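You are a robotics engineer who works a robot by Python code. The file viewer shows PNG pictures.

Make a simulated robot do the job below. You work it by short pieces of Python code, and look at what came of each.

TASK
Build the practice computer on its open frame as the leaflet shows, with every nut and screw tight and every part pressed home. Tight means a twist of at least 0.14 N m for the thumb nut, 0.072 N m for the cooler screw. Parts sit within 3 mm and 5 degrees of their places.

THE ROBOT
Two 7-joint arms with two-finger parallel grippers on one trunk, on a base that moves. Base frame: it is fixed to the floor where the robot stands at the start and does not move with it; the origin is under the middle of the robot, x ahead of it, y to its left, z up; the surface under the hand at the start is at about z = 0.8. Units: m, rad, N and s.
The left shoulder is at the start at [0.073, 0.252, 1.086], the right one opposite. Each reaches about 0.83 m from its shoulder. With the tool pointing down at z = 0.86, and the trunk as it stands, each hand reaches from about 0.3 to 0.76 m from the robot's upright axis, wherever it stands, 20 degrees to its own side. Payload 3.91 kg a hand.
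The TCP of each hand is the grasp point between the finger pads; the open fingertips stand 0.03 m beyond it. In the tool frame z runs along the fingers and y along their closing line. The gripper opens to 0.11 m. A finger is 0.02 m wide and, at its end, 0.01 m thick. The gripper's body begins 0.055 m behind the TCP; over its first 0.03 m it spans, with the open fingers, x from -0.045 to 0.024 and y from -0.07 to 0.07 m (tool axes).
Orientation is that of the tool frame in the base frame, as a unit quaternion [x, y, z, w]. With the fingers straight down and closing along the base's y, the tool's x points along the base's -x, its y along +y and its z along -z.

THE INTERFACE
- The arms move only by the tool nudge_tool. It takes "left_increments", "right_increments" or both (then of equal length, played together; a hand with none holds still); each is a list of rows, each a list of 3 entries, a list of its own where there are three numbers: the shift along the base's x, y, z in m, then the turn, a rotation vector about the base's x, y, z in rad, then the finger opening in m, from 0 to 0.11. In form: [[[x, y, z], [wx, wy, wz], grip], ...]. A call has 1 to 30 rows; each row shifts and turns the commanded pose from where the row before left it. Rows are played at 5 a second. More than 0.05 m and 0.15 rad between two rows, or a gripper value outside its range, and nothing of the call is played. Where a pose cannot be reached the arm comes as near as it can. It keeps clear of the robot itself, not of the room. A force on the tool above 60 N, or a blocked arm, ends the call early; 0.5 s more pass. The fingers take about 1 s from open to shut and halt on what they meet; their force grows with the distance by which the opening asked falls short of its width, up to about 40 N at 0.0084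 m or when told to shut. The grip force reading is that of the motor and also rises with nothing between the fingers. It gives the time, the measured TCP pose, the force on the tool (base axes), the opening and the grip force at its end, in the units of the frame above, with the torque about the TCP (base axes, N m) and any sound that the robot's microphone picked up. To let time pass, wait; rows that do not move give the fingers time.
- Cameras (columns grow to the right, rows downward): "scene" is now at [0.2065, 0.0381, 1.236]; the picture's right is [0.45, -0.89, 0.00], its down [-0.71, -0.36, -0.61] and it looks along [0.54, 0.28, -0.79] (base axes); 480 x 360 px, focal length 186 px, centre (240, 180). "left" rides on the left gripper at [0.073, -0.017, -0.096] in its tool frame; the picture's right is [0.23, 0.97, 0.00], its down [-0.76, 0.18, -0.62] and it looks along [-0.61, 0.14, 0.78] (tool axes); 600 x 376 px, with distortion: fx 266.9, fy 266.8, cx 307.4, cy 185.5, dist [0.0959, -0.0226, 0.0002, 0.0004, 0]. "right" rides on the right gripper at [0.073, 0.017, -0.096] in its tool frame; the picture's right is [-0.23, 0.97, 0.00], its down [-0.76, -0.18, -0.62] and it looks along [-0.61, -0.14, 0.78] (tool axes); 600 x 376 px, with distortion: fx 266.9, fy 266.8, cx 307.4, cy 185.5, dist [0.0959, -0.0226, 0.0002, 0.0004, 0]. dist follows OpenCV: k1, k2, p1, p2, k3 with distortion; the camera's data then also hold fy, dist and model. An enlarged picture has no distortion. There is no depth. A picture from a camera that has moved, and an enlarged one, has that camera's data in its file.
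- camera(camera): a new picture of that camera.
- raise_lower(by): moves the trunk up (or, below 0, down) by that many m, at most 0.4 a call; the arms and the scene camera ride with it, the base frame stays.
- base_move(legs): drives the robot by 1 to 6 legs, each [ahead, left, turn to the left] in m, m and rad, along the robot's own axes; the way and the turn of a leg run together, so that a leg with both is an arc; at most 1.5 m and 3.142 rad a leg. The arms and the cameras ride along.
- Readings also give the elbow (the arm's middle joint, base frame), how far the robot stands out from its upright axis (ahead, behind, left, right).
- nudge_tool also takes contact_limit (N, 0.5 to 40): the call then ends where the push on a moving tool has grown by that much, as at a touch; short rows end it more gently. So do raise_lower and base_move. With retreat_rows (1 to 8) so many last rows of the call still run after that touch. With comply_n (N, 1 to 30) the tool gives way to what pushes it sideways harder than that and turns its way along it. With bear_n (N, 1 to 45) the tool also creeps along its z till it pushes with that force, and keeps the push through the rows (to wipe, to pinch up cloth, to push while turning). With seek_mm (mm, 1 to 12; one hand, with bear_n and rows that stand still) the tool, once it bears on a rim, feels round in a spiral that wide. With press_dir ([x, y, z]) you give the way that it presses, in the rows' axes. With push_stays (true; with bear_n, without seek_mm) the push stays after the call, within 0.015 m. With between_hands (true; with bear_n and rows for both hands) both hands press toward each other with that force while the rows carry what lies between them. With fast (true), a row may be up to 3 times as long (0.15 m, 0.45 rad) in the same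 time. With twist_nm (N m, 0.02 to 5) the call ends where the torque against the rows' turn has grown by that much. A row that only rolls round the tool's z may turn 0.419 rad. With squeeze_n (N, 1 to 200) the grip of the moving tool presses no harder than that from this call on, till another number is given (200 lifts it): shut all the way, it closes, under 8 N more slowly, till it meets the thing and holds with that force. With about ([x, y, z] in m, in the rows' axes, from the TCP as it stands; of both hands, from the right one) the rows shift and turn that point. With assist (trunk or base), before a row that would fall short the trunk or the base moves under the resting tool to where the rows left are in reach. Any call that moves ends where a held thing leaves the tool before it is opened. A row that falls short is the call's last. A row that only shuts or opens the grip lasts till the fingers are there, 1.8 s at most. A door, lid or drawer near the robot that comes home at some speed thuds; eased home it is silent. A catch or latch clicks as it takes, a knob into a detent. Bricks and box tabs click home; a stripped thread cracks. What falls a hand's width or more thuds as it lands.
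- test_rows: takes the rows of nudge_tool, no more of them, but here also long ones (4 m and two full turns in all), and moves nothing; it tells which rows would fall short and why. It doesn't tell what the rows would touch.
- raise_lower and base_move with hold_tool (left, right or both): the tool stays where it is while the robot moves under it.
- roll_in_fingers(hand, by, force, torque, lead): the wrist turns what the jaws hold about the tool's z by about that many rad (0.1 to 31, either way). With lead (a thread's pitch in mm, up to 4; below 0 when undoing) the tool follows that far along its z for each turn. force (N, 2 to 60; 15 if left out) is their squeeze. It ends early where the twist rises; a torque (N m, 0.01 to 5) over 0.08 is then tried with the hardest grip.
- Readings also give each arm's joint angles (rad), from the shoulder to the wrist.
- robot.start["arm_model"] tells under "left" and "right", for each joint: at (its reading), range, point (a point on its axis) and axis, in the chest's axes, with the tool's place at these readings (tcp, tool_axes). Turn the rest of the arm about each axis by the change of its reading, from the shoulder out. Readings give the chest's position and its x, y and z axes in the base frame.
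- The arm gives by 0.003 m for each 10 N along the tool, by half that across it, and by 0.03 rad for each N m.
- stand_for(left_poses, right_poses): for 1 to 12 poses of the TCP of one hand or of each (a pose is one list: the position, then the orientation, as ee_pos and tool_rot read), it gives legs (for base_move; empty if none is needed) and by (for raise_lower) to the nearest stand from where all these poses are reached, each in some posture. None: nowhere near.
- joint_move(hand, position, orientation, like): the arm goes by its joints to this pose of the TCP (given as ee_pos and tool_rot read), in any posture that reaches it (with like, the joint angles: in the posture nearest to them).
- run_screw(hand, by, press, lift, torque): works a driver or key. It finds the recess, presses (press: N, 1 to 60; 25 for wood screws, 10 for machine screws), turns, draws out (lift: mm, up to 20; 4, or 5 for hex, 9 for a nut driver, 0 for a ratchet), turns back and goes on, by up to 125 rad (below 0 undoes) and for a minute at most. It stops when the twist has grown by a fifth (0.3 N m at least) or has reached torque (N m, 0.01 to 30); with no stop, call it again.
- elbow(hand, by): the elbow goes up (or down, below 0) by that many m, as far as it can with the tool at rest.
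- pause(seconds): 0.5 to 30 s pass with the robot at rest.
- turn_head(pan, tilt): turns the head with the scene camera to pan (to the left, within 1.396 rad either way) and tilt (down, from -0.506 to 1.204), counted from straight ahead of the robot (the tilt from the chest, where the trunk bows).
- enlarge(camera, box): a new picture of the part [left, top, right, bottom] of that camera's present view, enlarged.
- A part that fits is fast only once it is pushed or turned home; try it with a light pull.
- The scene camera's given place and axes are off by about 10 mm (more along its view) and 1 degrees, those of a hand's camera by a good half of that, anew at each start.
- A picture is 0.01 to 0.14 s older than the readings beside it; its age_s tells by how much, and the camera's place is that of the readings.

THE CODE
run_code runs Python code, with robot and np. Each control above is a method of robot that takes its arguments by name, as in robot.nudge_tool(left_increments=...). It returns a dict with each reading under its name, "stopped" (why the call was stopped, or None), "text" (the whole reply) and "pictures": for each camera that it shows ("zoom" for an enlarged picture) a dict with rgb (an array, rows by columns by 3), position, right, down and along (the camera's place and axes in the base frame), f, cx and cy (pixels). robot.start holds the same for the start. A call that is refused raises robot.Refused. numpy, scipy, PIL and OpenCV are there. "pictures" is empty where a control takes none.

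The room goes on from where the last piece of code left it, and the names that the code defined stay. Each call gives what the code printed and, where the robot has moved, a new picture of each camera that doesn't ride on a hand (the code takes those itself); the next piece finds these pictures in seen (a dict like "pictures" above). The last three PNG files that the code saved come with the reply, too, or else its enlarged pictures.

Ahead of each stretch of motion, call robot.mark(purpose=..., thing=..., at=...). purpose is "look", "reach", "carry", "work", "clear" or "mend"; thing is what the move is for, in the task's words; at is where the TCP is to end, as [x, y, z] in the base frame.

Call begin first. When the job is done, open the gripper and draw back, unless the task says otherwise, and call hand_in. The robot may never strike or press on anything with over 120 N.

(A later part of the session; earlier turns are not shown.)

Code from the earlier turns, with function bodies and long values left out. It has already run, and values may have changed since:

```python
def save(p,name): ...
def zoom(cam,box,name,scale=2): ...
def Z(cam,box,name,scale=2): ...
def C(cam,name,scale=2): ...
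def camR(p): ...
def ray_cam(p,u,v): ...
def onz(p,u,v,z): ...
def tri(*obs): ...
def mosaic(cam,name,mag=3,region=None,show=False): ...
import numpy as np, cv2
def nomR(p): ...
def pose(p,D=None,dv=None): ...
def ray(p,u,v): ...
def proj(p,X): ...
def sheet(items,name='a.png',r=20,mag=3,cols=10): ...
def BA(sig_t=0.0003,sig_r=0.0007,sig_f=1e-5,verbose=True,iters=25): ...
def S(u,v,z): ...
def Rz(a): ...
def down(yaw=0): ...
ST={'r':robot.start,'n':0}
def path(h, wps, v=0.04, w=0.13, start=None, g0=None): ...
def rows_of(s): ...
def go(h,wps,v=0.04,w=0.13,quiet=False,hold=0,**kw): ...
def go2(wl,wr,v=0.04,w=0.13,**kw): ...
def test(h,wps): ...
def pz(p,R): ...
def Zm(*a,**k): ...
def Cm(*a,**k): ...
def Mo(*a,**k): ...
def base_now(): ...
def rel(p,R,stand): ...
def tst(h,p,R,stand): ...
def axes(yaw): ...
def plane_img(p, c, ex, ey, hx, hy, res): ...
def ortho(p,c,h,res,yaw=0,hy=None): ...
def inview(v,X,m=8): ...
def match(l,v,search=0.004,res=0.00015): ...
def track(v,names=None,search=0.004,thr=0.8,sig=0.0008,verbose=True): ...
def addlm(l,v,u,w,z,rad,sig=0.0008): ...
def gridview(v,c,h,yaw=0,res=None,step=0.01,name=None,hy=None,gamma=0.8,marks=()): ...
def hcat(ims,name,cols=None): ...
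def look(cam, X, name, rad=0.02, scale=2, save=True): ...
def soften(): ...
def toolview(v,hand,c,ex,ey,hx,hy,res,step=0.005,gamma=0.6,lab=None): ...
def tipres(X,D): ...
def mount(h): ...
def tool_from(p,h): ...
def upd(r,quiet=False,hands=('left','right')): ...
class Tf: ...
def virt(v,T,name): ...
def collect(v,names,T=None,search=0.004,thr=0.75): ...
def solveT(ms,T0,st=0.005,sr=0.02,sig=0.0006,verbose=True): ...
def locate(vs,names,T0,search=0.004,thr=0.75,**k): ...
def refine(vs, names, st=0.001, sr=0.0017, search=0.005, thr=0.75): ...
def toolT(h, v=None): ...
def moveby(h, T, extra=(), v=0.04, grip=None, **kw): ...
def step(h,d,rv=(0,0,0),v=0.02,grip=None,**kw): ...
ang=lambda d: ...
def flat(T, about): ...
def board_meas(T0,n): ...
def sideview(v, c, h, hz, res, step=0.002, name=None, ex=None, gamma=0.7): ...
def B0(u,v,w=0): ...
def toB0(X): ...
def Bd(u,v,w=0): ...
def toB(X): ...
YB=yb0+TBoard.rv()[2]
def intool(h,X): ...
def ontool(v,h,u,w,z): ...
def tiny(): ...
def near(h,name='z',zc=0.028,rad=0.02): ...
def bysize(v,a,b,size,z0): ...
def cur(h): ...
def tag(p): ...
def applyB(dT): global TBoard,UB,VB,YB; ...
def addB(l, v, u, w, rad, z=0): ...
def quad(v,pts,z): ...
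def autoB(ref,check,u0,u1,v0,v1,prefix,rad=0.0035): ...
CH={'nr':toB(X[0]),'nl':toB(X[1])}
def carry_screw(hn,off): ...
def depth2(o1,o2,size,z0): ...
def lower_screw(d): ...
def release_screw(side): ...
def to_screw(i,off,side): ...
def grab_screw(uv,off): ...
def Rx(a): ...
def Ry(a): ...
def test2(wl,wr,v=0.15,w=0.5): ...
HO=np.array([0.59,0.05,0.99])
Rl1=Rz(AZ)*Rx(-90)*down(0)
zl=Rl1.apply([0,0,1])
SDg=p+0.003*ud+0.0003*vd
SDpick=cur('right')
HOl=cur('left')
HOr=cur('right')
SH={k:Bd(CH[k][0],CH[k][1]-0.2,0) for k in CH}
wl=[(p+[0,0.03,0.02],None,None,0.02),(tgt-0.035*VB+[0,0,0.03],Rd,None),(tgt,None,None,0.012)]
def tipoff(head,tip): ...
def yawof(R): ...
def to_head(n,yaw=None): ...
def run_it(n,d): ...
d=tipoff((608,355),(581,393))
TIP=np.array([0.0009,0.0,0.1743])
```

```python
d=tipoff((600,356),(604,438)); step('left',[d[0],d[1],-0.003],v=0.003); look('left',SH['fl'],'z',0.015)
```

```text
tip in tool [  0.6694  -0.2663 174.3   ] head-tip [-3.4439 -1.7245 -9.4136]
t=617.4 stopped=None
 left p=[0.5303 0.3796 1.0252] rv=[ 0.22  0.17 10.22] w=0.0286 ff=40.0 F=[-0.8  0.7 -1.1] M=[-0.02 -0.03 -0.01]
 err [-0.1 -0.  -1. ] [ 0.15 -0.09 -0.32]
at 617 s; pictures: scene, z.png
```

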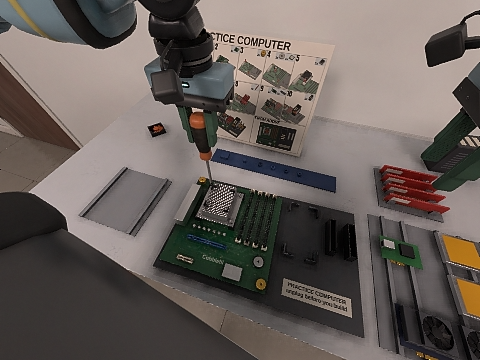

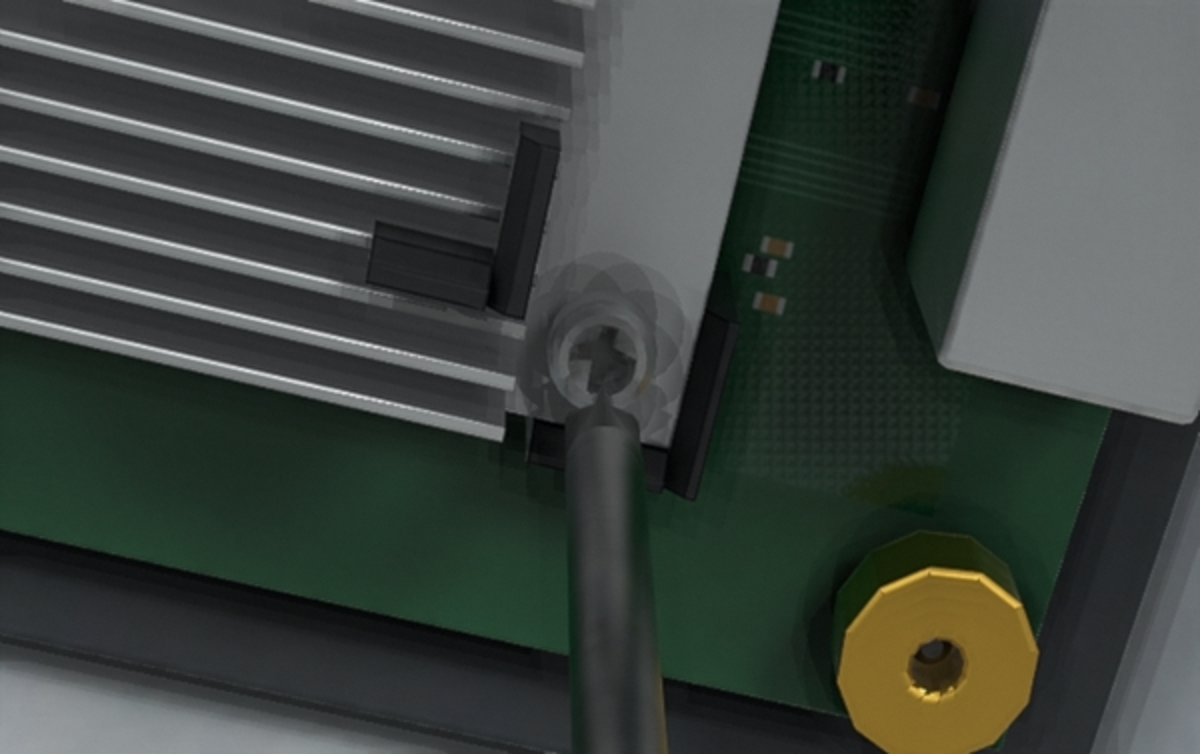

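```python
import inspect
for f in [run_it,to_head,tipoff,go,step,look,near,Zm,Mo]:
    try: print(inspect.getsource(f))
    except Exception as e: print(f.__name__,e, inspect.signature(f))
print(cur('left'),cur('right'))
```

```text
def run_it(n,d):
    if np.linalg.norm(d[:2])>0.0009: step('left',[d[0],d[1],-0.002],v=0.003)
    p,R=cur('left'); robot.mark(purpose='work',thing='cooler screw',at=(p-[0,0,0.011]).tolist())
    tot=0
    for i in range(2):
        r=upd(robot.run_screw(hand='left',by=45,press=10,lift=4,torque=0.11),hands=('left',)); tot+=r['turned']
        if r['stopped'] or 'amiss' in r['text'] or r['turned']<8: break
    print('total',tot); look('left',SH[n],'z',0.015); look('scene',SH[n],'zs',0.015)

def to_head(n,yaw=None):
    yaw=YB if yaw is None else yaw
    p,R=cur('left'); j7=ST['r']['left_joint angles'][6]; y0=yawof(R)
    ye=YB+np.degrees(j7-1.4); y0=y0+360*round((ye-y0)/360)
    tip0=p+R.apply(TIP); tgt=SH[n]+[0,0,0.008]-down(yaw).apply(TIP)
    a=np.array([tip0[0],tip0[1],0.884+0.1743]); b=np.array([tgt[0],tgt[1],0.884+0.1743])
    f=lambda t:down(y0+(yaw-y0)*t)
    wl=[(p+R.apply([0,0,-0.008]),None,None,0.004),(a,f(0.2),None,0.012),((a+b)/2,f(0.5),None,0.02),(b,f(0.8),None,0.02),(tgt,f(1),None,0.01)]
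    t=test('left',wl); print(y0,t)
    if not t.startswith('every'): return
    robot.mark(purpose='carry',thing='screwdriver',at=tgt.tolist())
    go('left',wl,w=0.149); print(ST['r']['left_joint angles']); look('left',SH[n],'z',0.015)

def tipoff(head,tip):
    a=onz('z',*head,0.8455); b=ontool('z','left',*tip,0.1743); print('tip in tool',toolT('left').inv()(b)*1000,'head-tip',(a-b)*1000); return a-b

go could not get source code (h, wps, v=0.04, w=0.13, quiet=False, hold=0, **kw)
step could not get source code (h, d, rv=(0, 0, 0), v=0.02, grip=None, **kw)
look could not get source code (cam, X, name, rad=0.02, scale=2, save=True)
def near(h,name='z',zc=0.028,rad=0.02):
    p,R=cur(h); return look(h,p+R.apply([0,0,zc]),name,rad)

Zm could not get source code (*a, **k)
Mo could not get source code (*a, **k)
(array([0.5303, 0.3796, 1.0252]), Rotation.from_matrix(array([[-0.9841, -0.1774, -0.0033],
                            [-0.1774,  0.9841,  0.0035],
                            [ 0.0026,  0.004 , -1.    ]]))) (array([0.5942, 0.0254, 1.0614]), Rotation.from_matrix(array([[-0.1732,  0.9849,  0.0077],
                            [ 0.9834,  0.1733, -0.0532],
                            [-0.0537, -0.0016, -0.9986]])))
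at 617 s; pictures: none, as the robot has not moved
```

```python
run_it('fl',np.zeros(3))
```

```text
t=676.0 stopped=None
 left p=[0.5265 0.3796 1.0214] rv=[ -0.76   0.08 157.32] w=0.0286 ff=39.9 F=[ 0.5 -0.5 -1.6] M=[0.01 0.01 0.04]
 >> turned: 17.593
t=702.4 stopped=the twist has grown
 left p=[0.5287 0.3782 1.015 ] rv=[   0.14    0.64 -110.01] w=0.0286 ff=39.9 F=[-0.6  0.4  1.1] M=[-0.02  0.06  0.  ]
 >> turned: 8.081 | stopped: the twist has grown
total 25.674
at 702 s; pictures: scene, z.png, zs.png
```

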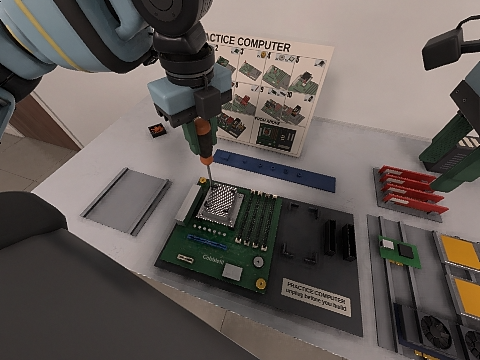

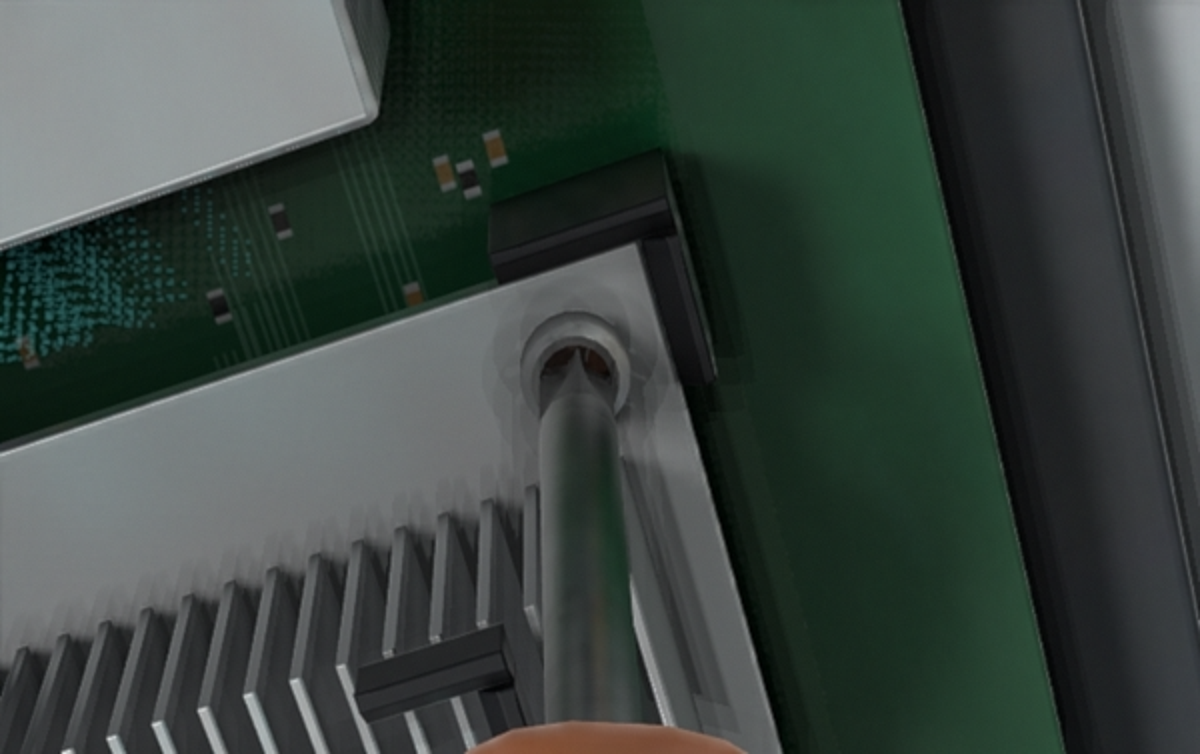

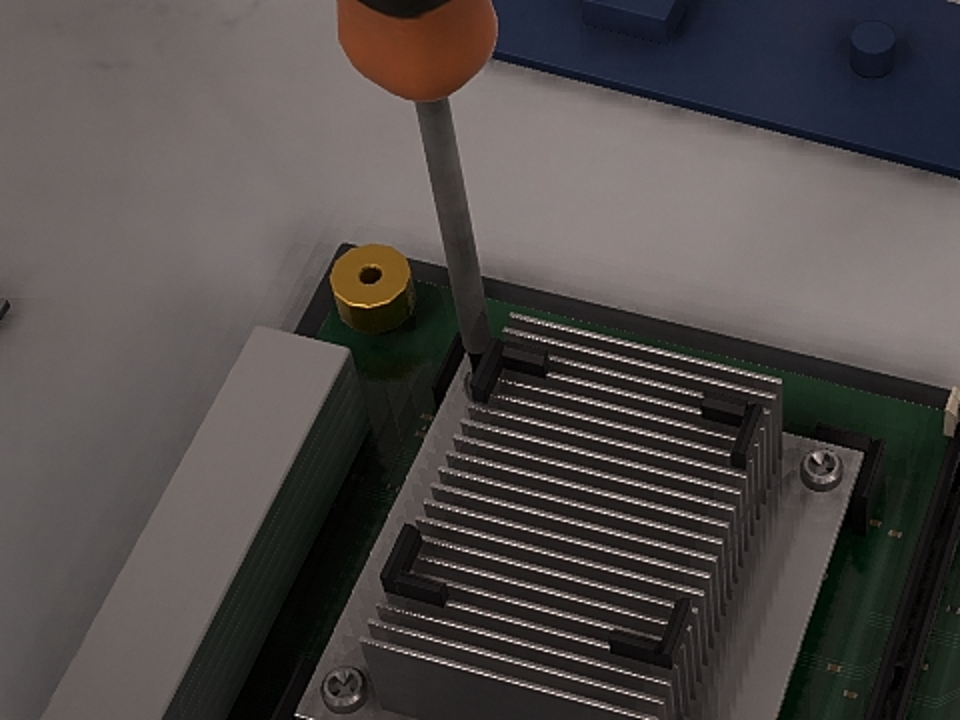

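```python
to_head('nr')
```

```text
-110.00942810778466 every row is in reach
t=706.7 stopped=None
 left p=[0.4704 0.2933 1.0279] rv=[ 0.16  0.48 10.41] w=0.0286 ff=40.2 F=[-0.7  0.8 -1.5] M=[-0.02 -0.03 -0.03]
 err [ 0.2  0.6 -0.1] [ 0.12  0.49 -0.16]
[2.578, 0.648, -1.628, 2.178, 2.019, -1.552, 1.698]
at 707 s; pictures: scene, z.png
```

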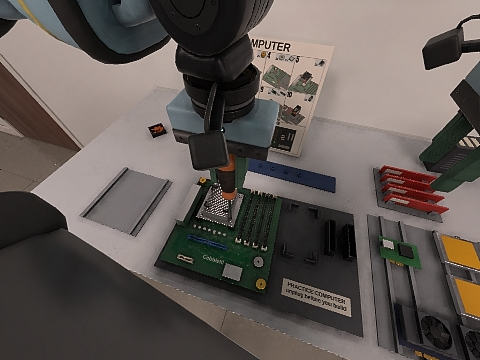

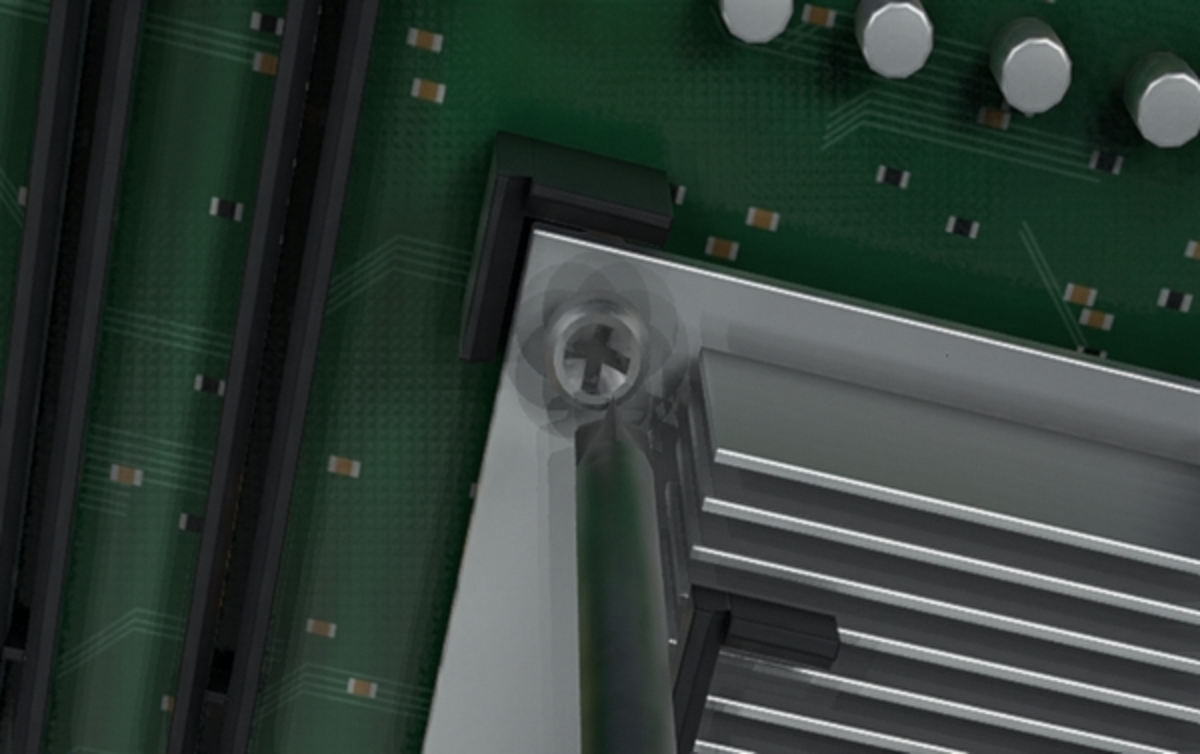

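```python
d=tipoff((598,361),(611,398))
```

```text
tip in tool [  0.1268  -0.5473 174.3   ] head-tip [-0.232  -1.1176 -8.1535]
at 707 s; pictures: none, as the robot has not moved
```

```python
run_it('nr',d)
```

```text
t=707.3 stopped=None
 left p=[0.4713 0.2922 1.0261] rv=[ 0.23  0.48 10.3 ] w=0.0286 ff=39.8 F=[-1.   0.6 -0.1] M=[ 0.03 -0.01 -0.01]
 err [1.1 0.1 0.2] [ 0.07  0.   -0.11]
t=760.4 stopped=None
 left p=[0.4678 0.2921 1.0239] rv=[ -0.26   0.05 128.09] w=0.0286 ff=40.1 F=[-0.6 -0.6 -1.3] M=[0.   0.   0.02]
 >> turned: 1.414
total 1.414
at 760 s; pictures: scene, z.png, zs.png
```

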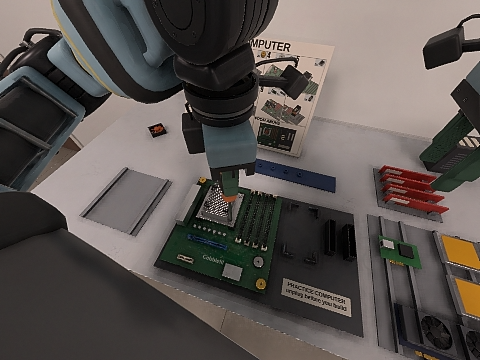

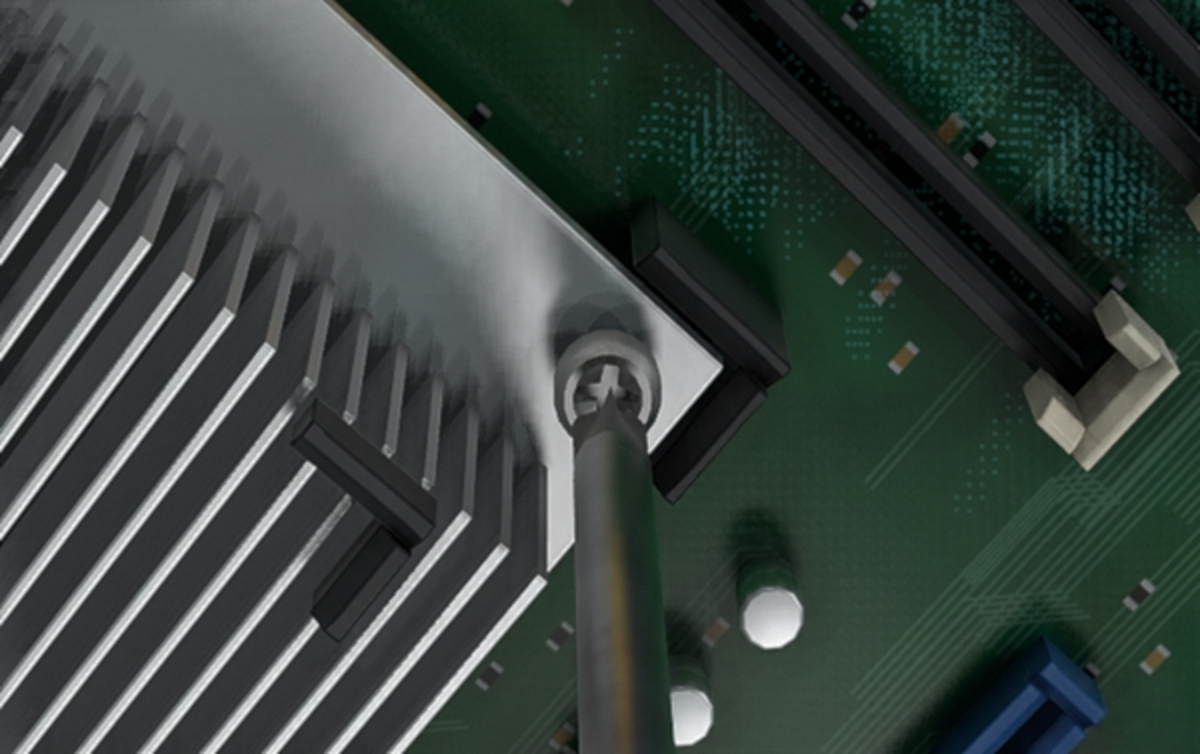

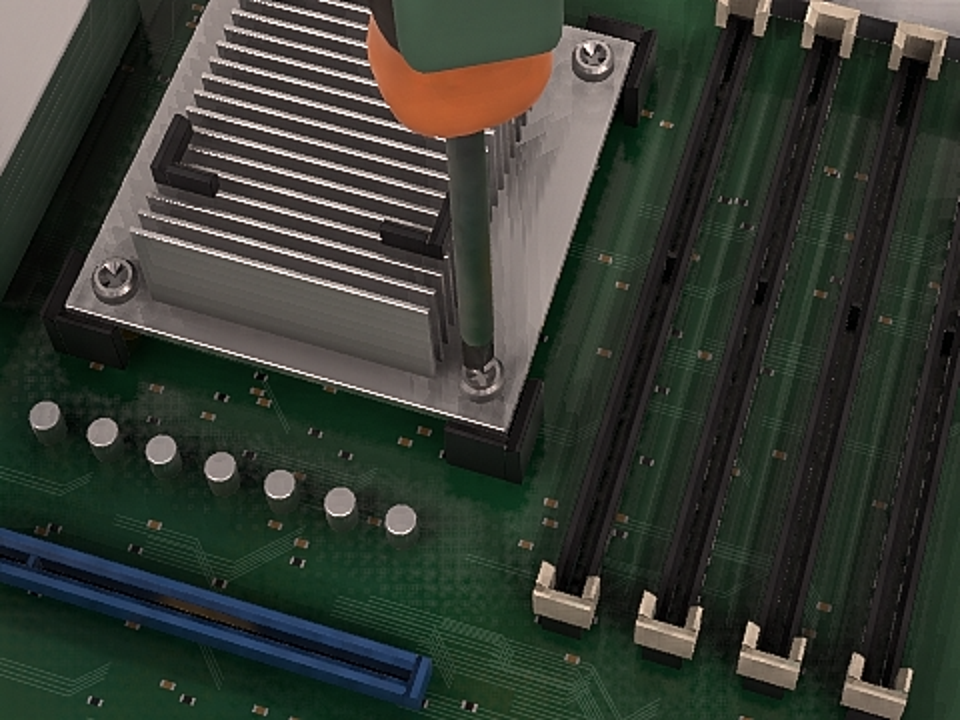

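```python
print(ST['r']['text'])
print(tipoff((607,392),(610,392)))
```

```text
t: 760.4
left_ee_pos: [0.4679, 0.2909, 1.0253]
left_tool_rot: [0.899, -0.438, 0.001, 0.001]
left_wrist_force: [-0.6, -0.6, -1.3]
left_moment: [0.0, 0.0, 0.02]
left_width: 0.0286
left_finger_force: 40.1
left_joint angles: [2.096, 0.567, -1.112, 2.196, 1.838, -1.937, -2.368]
left_elbow: [0.4686, 0.5754, 1.096]
right_ee_pos: [0.5936, 0.025, 1.0616]
right_tool_rot: [0.642, 0.766, -0.018, 0.021]
right_wrist_force: [-1.0, 0.3, -0.1]
right_moment: [0.01, 0.01, 0.02]
right_width: 0.0453
right_finger_force: 0.1
right_joint angles: [2.464, 0.55, -1.546, 1.703, -1.265, 1.78, -0.569]
right_elbow: [0.4531, -0.2302, 1.1904]
trunk travel left (down, up): [-0.352, 0.162]
robot x, y, heading: [0.1004, 0.1666, -0.003]
stands out: [0.553, 0.306, 0.481, 0.464]
chest position: [0.1562, 0.1704, 1.098]
chest axes: [[0.8598, -0.0032, -0.5107], [0.0037, 1.0, 0.0], [0.5107, -0.0019, 0.8598]]
head pan, tilt: [0.471, 0.918]
turned: 1.414
tip in tool [ -0.349   -0.5166 174.3   ] head-tip [-0.8099  0.891  -4.1258]
[-0.0008  0.0009 -0.0041]
at 760 s; pictures: none, as the robot has not moved
```

```python
p,R=cur('left'); robot.mark(purpose='work',thing='cooler screw',at=(p-[0,0,0.011]).tolist())
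r=upd(robot.run_screw(hand='left',by=45,press=10,lift=4,torque=0.11),hands=('left',)); print(r['text'][-300:])
look('left',SH['nr'],'z',0.015); look('scene',SH['nr'],'zs',0.015)
```

```text
t=811.6 stopped=None
 left p=[0.468  0.2937 1.0212] rv=[ -0.36   0.28 148.24] w=0.0286 ff=40.3 F=[-0.5  0.2  0.2] M=[ 0.03  0.01 -0.01]
 >> turned: 20.647
ravel left (down, up): [-0.354, 0.161]
robot x, y, heading: [0.1004, 0.1666, -0.003]
stands out: [0.553, 0.305, 0.492, 0.464]
chest position: [0.1543, 0.1695, 1.1016]
chest axes: [[0.8628, -0.0032, -0.5055], [0.0037, 1.0, 0.0], [0.5055, -0.0019, 0.8628]]
head pan, tilt: [0.471, 0.918]
turned: 20.647
at 812 s; pictures: scene, z.png, zs.png
```

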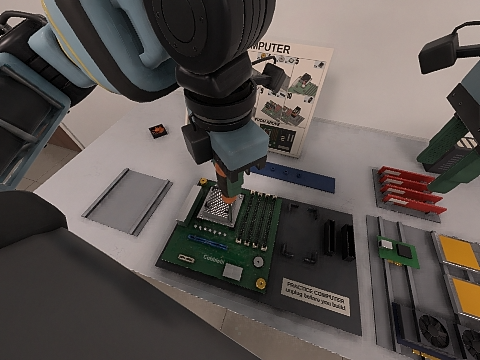

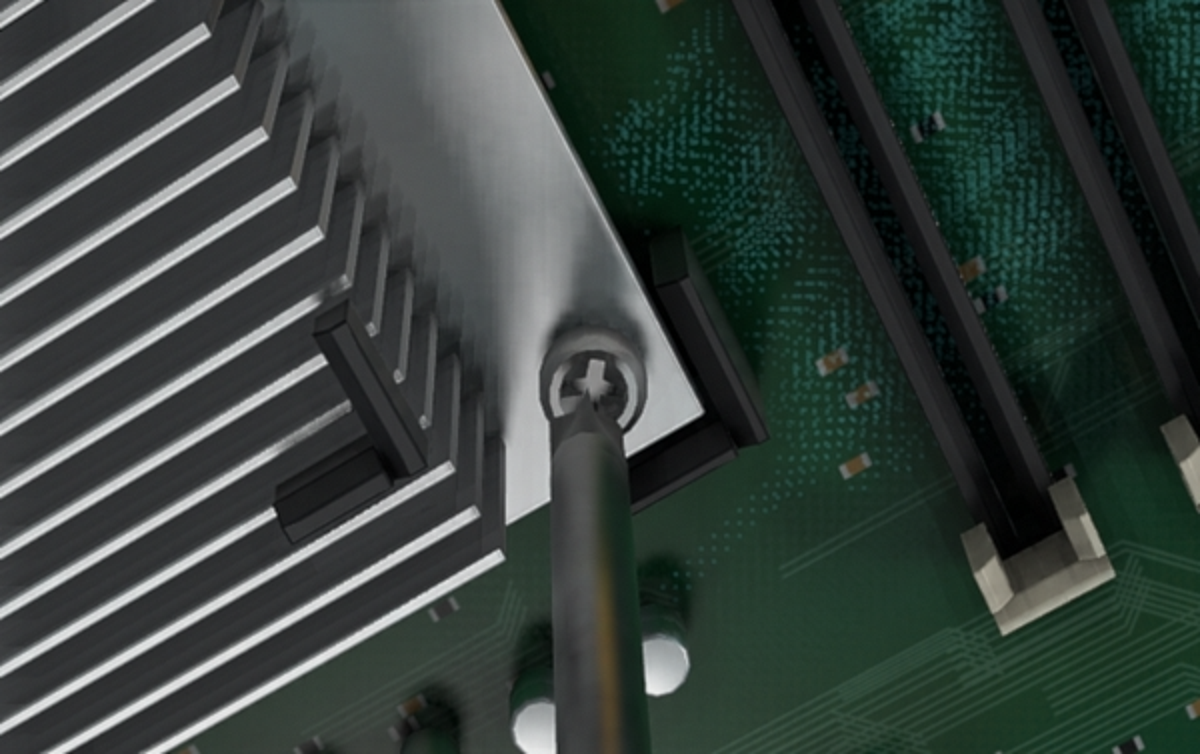

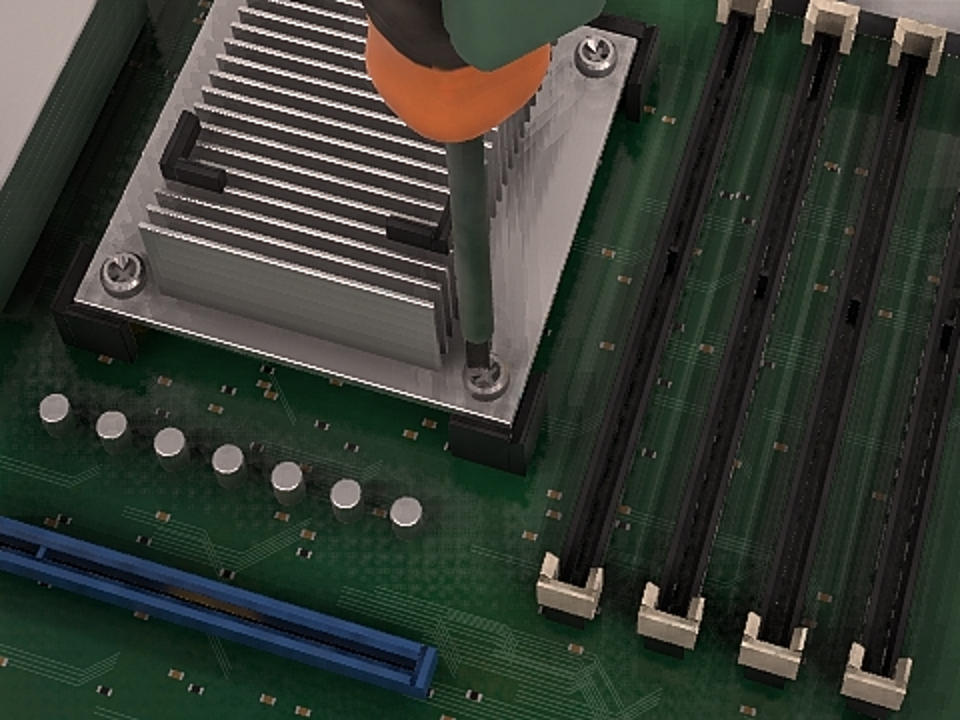

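```python
r=upd(robot.run_screw(hand='left',by=45,press=10,lift=4,torque=0.11),hands=('left',)); print(r['text'][-200:])
look('left',SH['nr'],'z',0.015); look('scene',CH if np.ndim(CH)==1 else Bd(139,129,15),'zs',0.015)
```

```text
t=821.1 stopped=the twist has grown
 left p=[0.4677 0.2916 1.0155] rv=[ -0.08  -0.21 161.1 ] w=0.0286 ff=40.0 F=[ 0.3 -0.4 -1.2] M=[-0.03  0.02  0.02]
 >> turned: 2.932 | stopped: the twist has grown
est position: [0.1551, 0.1702, 1.1005]
chest axes: [[0.8621, -0.0032, -0.5067], [0.0037, 1.0, 0.0], [0.5067, -0.0019, 0.8621]]
head pan, tilt: [0.471, 0.918]
turned: 2.932
stopped: the twist has grown
at 821 s; pictures: scene, z.png, zs.png
```

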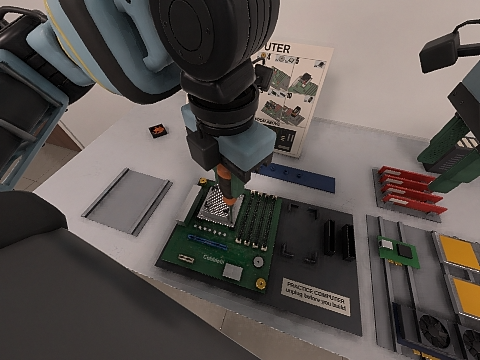

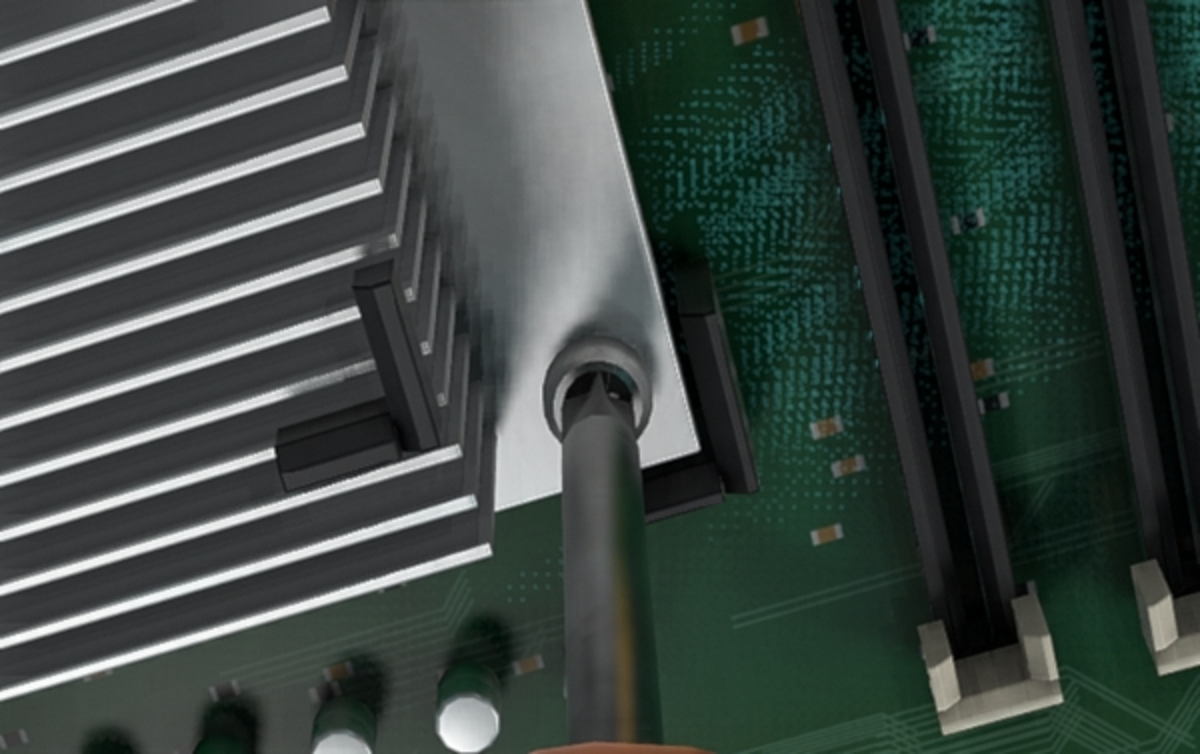

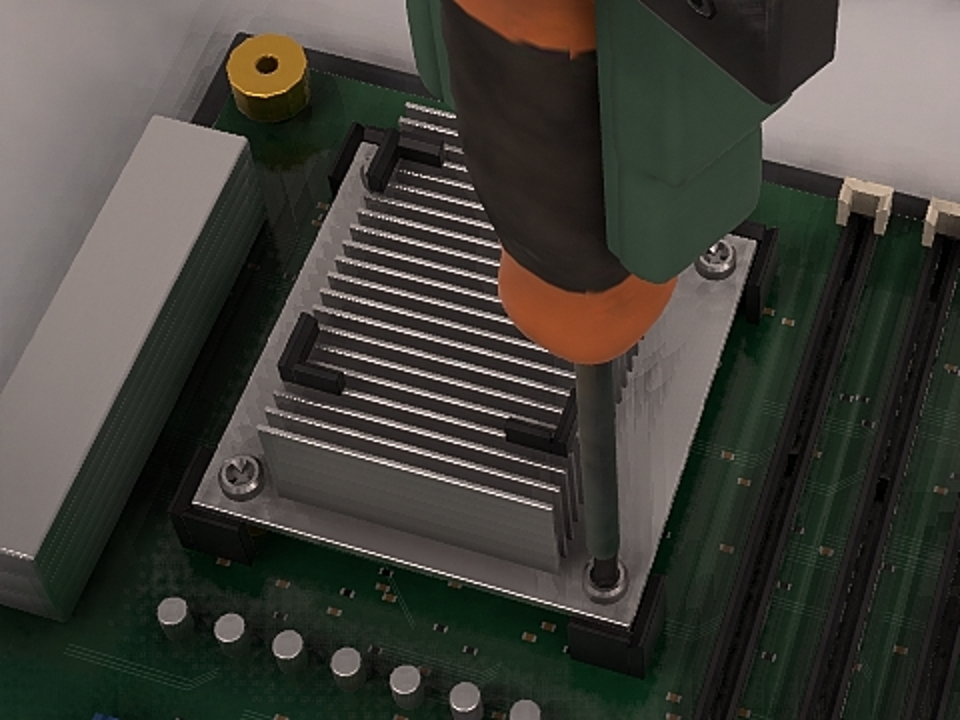

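```python
print(HO,zl,HOl,HOr,SDpick,SDg)
p,R=cur('left'); j7=ST['r']['left_joint angles'][6]; y0=yawof(R); ye=YB+np.degrees(j7-1.4); y0=y0+360*round((ye-y0)/360); print(j7,y0)
pre=HOl-0.10*zl
def Rs_(t,s): return Rz(10)*Rx(-90*s)*Rz(-10)*down(y0+(10-y0)*t)
top=np.array([p[0]+0.002,p[1]-0.004,1.06])
wl=[(p+R.apply([0,0,-0.01]),None,None,0.005),(top,Rs_(0.15,0),None,0.015)]
for t,s in [(0.35,0.1),(0.55,0.3),(0.75,0.55),(0.9,0.8),(1,1)]:
    wl.append((top+(pre-top)*s,Rs_(t,s),None))
wl.append((HOl,Rl1,None,0.025))
print((Rs_(1,1)*Rl1.inv()).magnitude())
for w_ in wl[1:]: print(w_[0], w_[0]+w_[1].apply(TIP))
print(test('left',wl))
```

```text
[0.59 0.05 0.99] [ 0.1736 -0.9848 -0.    ] (array([0.579 , 0.1059, 0.9895]), Rotation.from_matrix(array([[-0.9851, -0.0039,  0.1719],
                            [-0.1719, -0.0014, -0.9851],
                            [ 0.0041, -1.    ,  0.0008]]))) (array([0.5883, 0.0519, 1.0115]), Rotation.from_matrix(array([[-0.1739,  0.9847,  0.0063],
                            [ 0.9833,  0.174 , -0.0533],
                            [-0.0536, -0.003 , -0.9986]]))) (array([0.7757, 0.0273, 0.8335]), Rotation.from_matrix(array([[-0.9923, -0.1237,  0.004 ],
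                            [-0.1237,  0.9923,  0.0071],
                            [-0.0049,  0.0066, -1.    ]]))) [0.7747 0.0266 0.8345]
-1.829 -198.90482453485467
Traceback (most recent call last):
  File "code137", line 3, in <module>
    pre=HOl-0.10*zl
        ~~~^~~~~~~~
ValueError: setting an array element with a sequence. The requested array has an inhomogeneous shape after 1 dimensions. The detected shape was (2,) + inhomogeneous part.
at 821 s; pictures: none, as the robot has not moved
```

```python
pre=HOl[0]-0.10*zl
def Rs_(t,s): return Rz(10)*Rx(-90*s)*Rz(-10)*down(y0+(10-y0)*t)
top=np.array([p[0]+0.002,p[1]-0.004,1.06])
wl=[(p+R.apply([0,0,-0.01]),None,None,0.005),(top,Rs_(0.15,0),None,0.015)]
for t,s in [(0.35,0.1),(0.55,0.3),(0.75,0.55),(0.9,0.8),(1,1)]:
    wl.append((top+(pre-top)*s,Rs_(t,s),None))
wl.append((HOl[0],Rl1,None,0.025))
print((Rs_(1,1)*Rl1.inv()).magnitude())
for w_ in wl[1:]: print(w_[0], w_[0]+w_[1].apply(TIP))
print(test('left',wl))
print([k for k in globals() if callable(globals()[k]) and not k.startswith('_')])
```

```text
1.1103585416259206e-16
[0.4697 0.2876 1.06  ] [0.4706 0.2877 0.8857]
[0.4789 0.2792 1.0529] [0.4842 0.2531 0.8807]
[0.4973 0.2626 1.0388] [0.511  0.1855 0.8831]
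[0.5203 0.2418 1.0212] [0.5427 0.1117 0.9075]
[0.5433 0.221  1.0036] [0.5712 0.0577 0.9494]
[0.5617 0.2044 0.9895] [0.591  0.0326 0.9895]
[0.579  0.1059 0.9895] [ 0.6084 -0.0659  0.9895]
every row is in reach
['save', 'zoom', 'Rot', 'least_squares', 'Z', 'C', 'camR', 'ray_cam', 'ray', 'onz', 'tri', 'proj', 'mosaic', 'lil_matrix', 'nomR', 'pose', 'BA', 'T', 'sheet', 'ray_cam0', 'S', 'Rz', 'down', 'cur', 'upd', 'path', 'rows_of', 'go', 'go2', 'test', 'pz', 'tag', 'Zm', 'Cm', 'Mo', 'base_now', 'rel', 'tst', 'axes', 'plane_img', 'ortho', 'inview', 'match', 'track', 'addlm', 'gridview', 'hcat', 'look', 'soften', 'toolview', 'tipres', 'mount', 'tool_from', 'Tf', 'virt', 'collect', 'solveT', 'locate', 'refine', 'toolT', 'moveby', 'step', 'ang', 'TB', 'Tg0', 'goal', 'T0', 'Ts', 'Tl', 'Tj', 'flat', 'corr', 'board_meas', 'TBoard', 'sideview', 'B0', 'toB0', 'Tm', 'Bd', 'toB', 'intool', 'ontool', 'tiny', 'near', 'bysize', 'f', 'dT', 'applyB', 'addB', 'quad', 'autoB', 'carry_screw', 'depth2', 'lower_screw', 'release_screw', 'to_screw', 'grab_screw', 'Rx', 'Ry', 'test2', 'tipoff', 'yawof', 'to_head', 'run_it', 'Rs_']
at 821 s; pictures: scene
```

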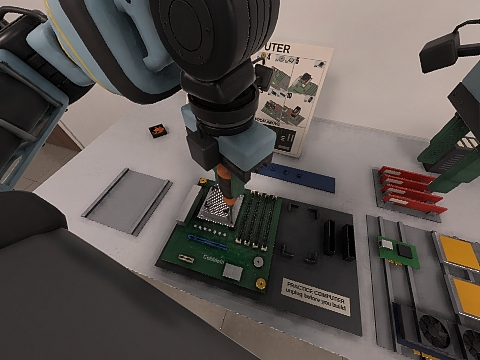

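```python
robot.mark(purpose='carry',thing='screwdriver',at=HOl[0].tolist())
go('left',wl,w=0.149); print(ST['r']['left_joint angles'])
look('right',HO,'z',0.05); look('scene',HO,'zs',0.04)
```

```text
t=829.4 stopped=None
 left p=[0.5811 0.1049 0.9882] rv=[-89.85  -7.73   7.96] w=0.0286 ff=40.3 F=[-0.3  0.6 -0.4] M=[ 0.07  0.02 -0.03]
 err [ 2.1 -1.  -1.3] [-0.12  0.14 -0.02]
[1.7, 0.597, -1.407, 1.955, 2.15, -0.091, 0.665]
at 829 s; pictures: scene, z.png, zs.png
```

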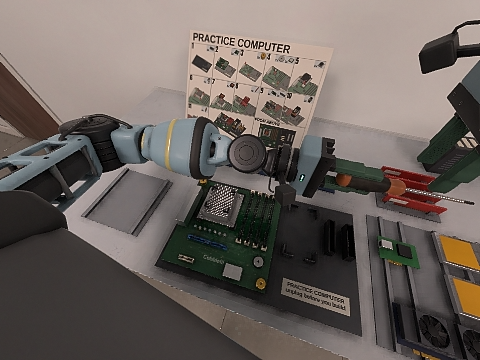

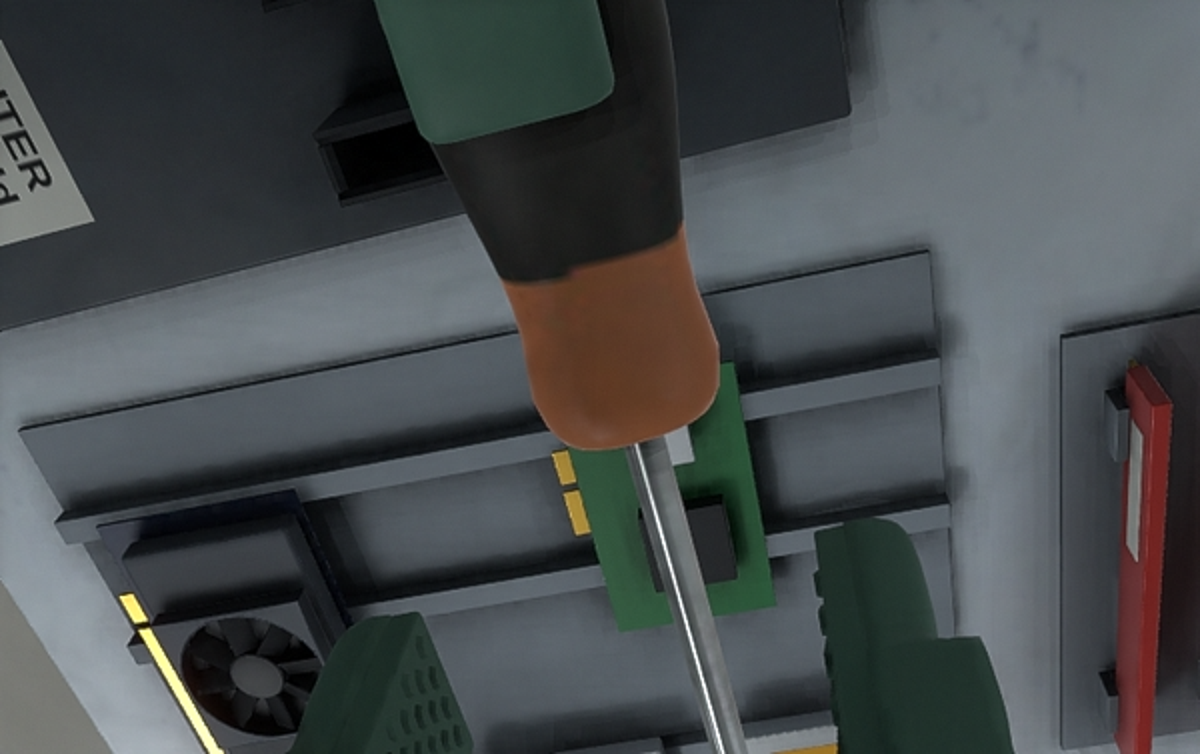

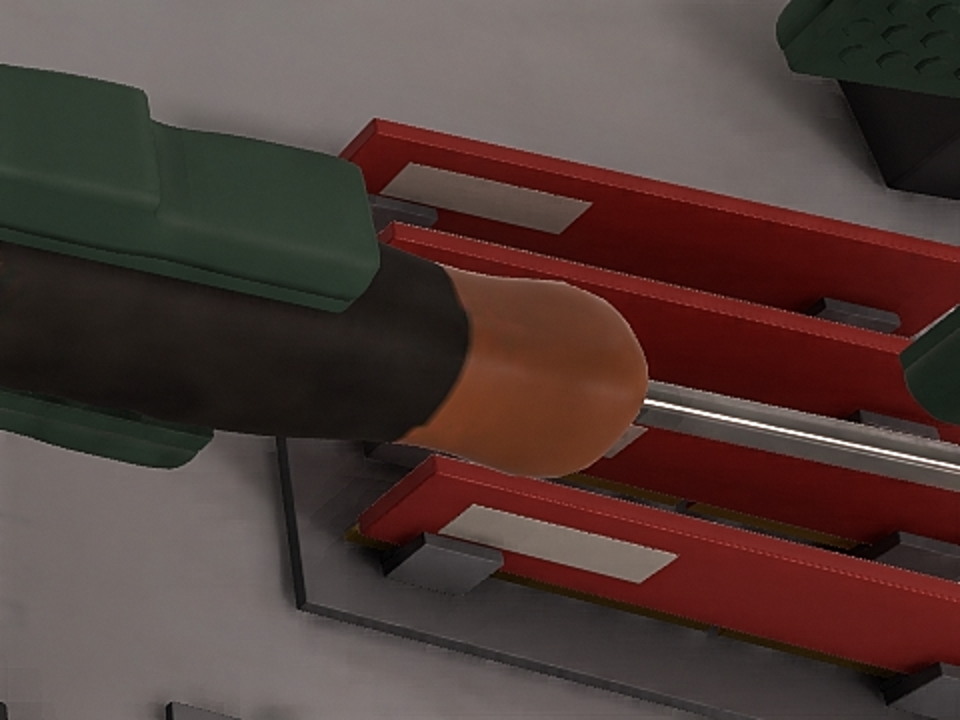

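```python
a=onz('z',650,445,0.9885); b=onz('z',726,750,0.9885); print(a,b,ang(a,b) if False else np.degrees(np.arctan2(*(b-a)[[1,0]])))
t=(0.0507-a[1])/(b[1]-a[1]); print(a+t*(b-a))
print(HOr[0]+HOr[1].apply([0,0,0.0225]))
```

```text
[0.5955 0.0296 0.9885] [ 0.6043 -0.0254  0.9885] -80.87841969238829
[0.5921 0.0507 0.9885]
[0.5885 0.0507 0.989 ]
at 829 s; pictures: none, as the robot has not moved
```

```python
tg=HOr[0]+[0.003,0,-0.0007]
robot.mark(purpose='reach',thing='screwdriver',at=tg.tolist())
go('right',[(tg+[0,0,0.025],HOr[1],0.045,0.025),(tg,HOr[1],0.042,0.012)])
near('right','z',0.022,0.03)
```

```text
t=831.0 stopped=None
 right p=[0.5907 0.0529 1.0112] rv=[ -2.28  -2.5  -79.95] w=0.0425 ff=0.1 F=[-0.2  0.   0.5] M=[-0.03  0.01 -0.03]
 err [-0.6  1.   0.5] [-0.03 -0.05  0.01]
at 831 s; pictures: scene, z.png
```

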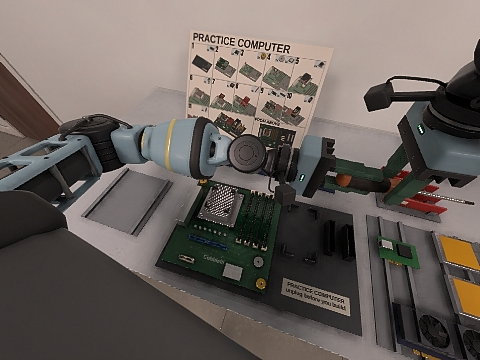

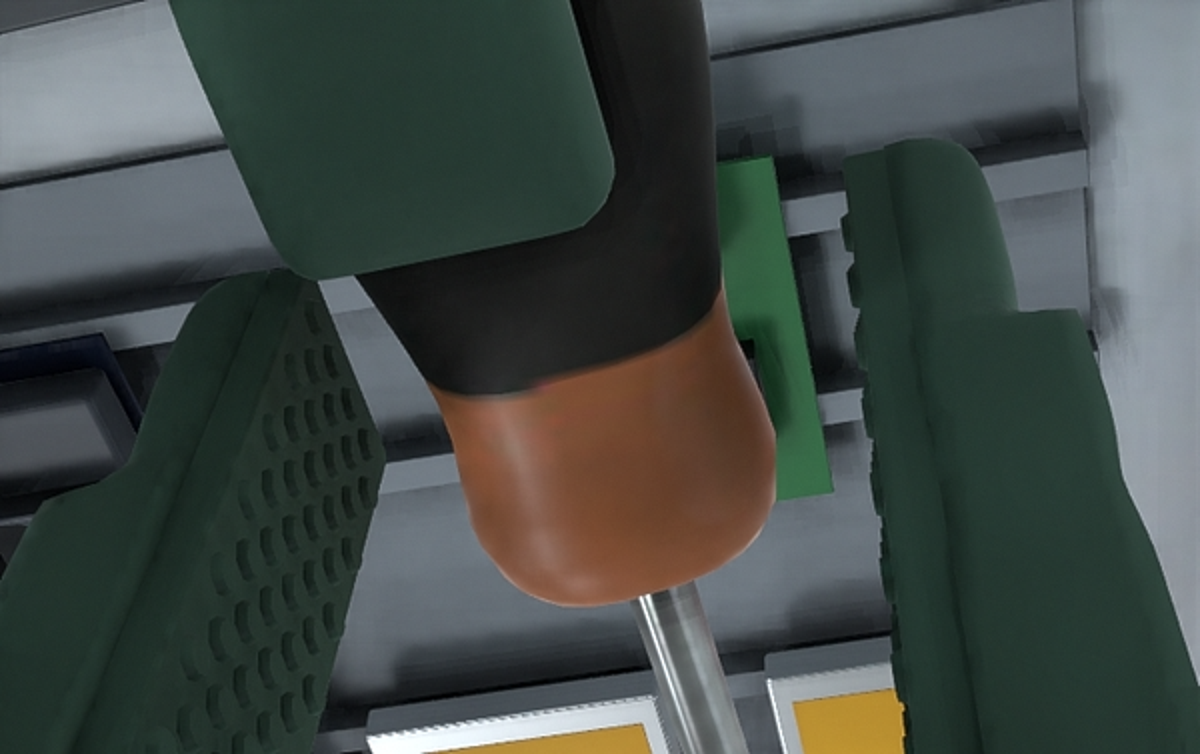

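```python
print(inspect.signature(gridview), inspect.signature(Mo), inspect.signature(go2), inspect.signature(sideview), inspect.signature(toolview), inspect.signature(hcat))
ims=[]
for v in ['S0','L0','S1','L1','Sc','Sd']:
    try:
        ims.append(gridview(v,np.array([0.686,0.704,0.81]),0.06,0,0.00025,0.01,None))
    except Exception as e: print(v,e)
hcat(ims,'fan',3)
```

```text
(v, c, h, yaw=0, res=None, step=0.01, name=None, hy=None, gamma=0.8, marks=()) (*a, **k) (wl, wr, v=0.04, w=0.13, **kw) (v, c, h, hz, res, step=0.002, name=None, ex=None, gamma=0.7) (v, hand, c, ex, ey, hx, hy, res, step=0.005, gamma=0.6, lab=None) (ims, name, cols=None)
at 831 s; pictures: fan.png
```

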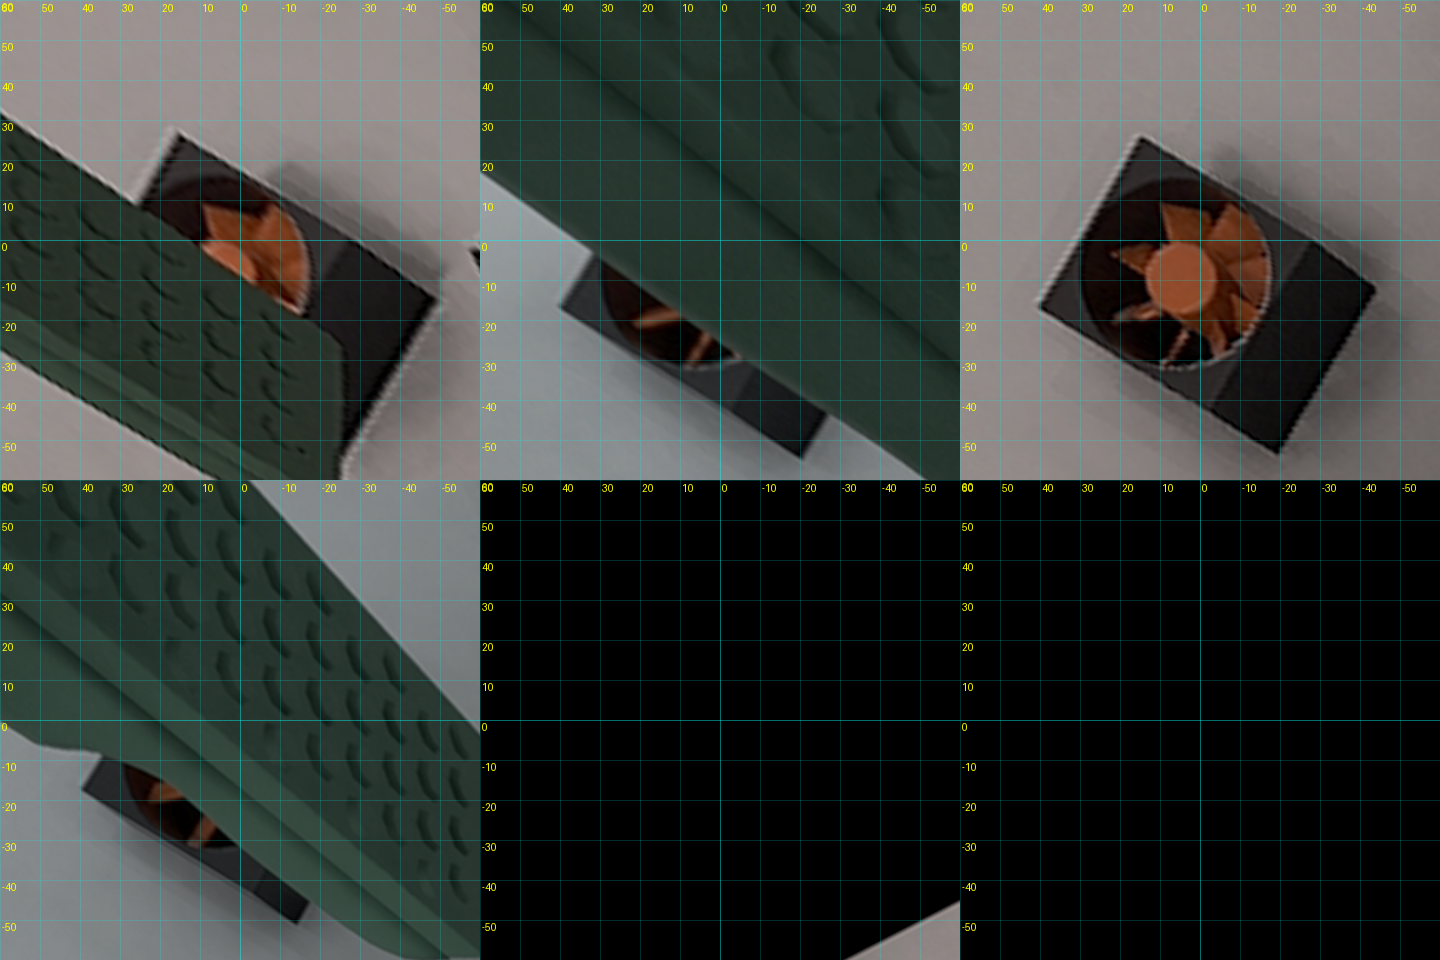

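```python
FAN=np.array([0.678,0.710,0.81])
p,R=cur('right'); robot.mark(purpose='reach',thing='screwdriver',at=p.tolist())
r=step('right',[0,0,0],grip=0.0,squeeze_n=200)
print(ST['r']['left_wrist_force'],ST['r']['right_wrist_force'],ST['r']['right_width'])
near('right','z',0.022,0.03)
pl,Rl=cur('left')
wl=[(pl-0.10*zl,None,0.06),(np.array([0.58,0.42,0.99]),Rz(-10)*Rx(-45)*down(0),0.07),(FAN+[-0.01,-0.01,0.11],down(-30.2),0.075),(FAN+[0,0,0.02],down(-30.2),0.075)]
print(test('left',wl))
```

```text
t=831.5 stopped=None
 right p=[0.5905 0.0529 1.0112] rv=[ -2.33  -2.44 -79.91] w=0.0261 ff=39.9 F=[-1.1 -0.6 -0.4] M=[0.03 0.05 0.01]
 >> left_mean force: [0.65, 0.27, -1.02] | right_mean force: [-0.4, -0.16, -0.08]
 err [-0.2 -0.   0. ] [-0.    0.08  0.03]
[0.2, -0.9, -0.5] [-1.1, -0.6, -0.4] 0.0261
every row is in reach
at 832 s; pictures: scene, z.png
```

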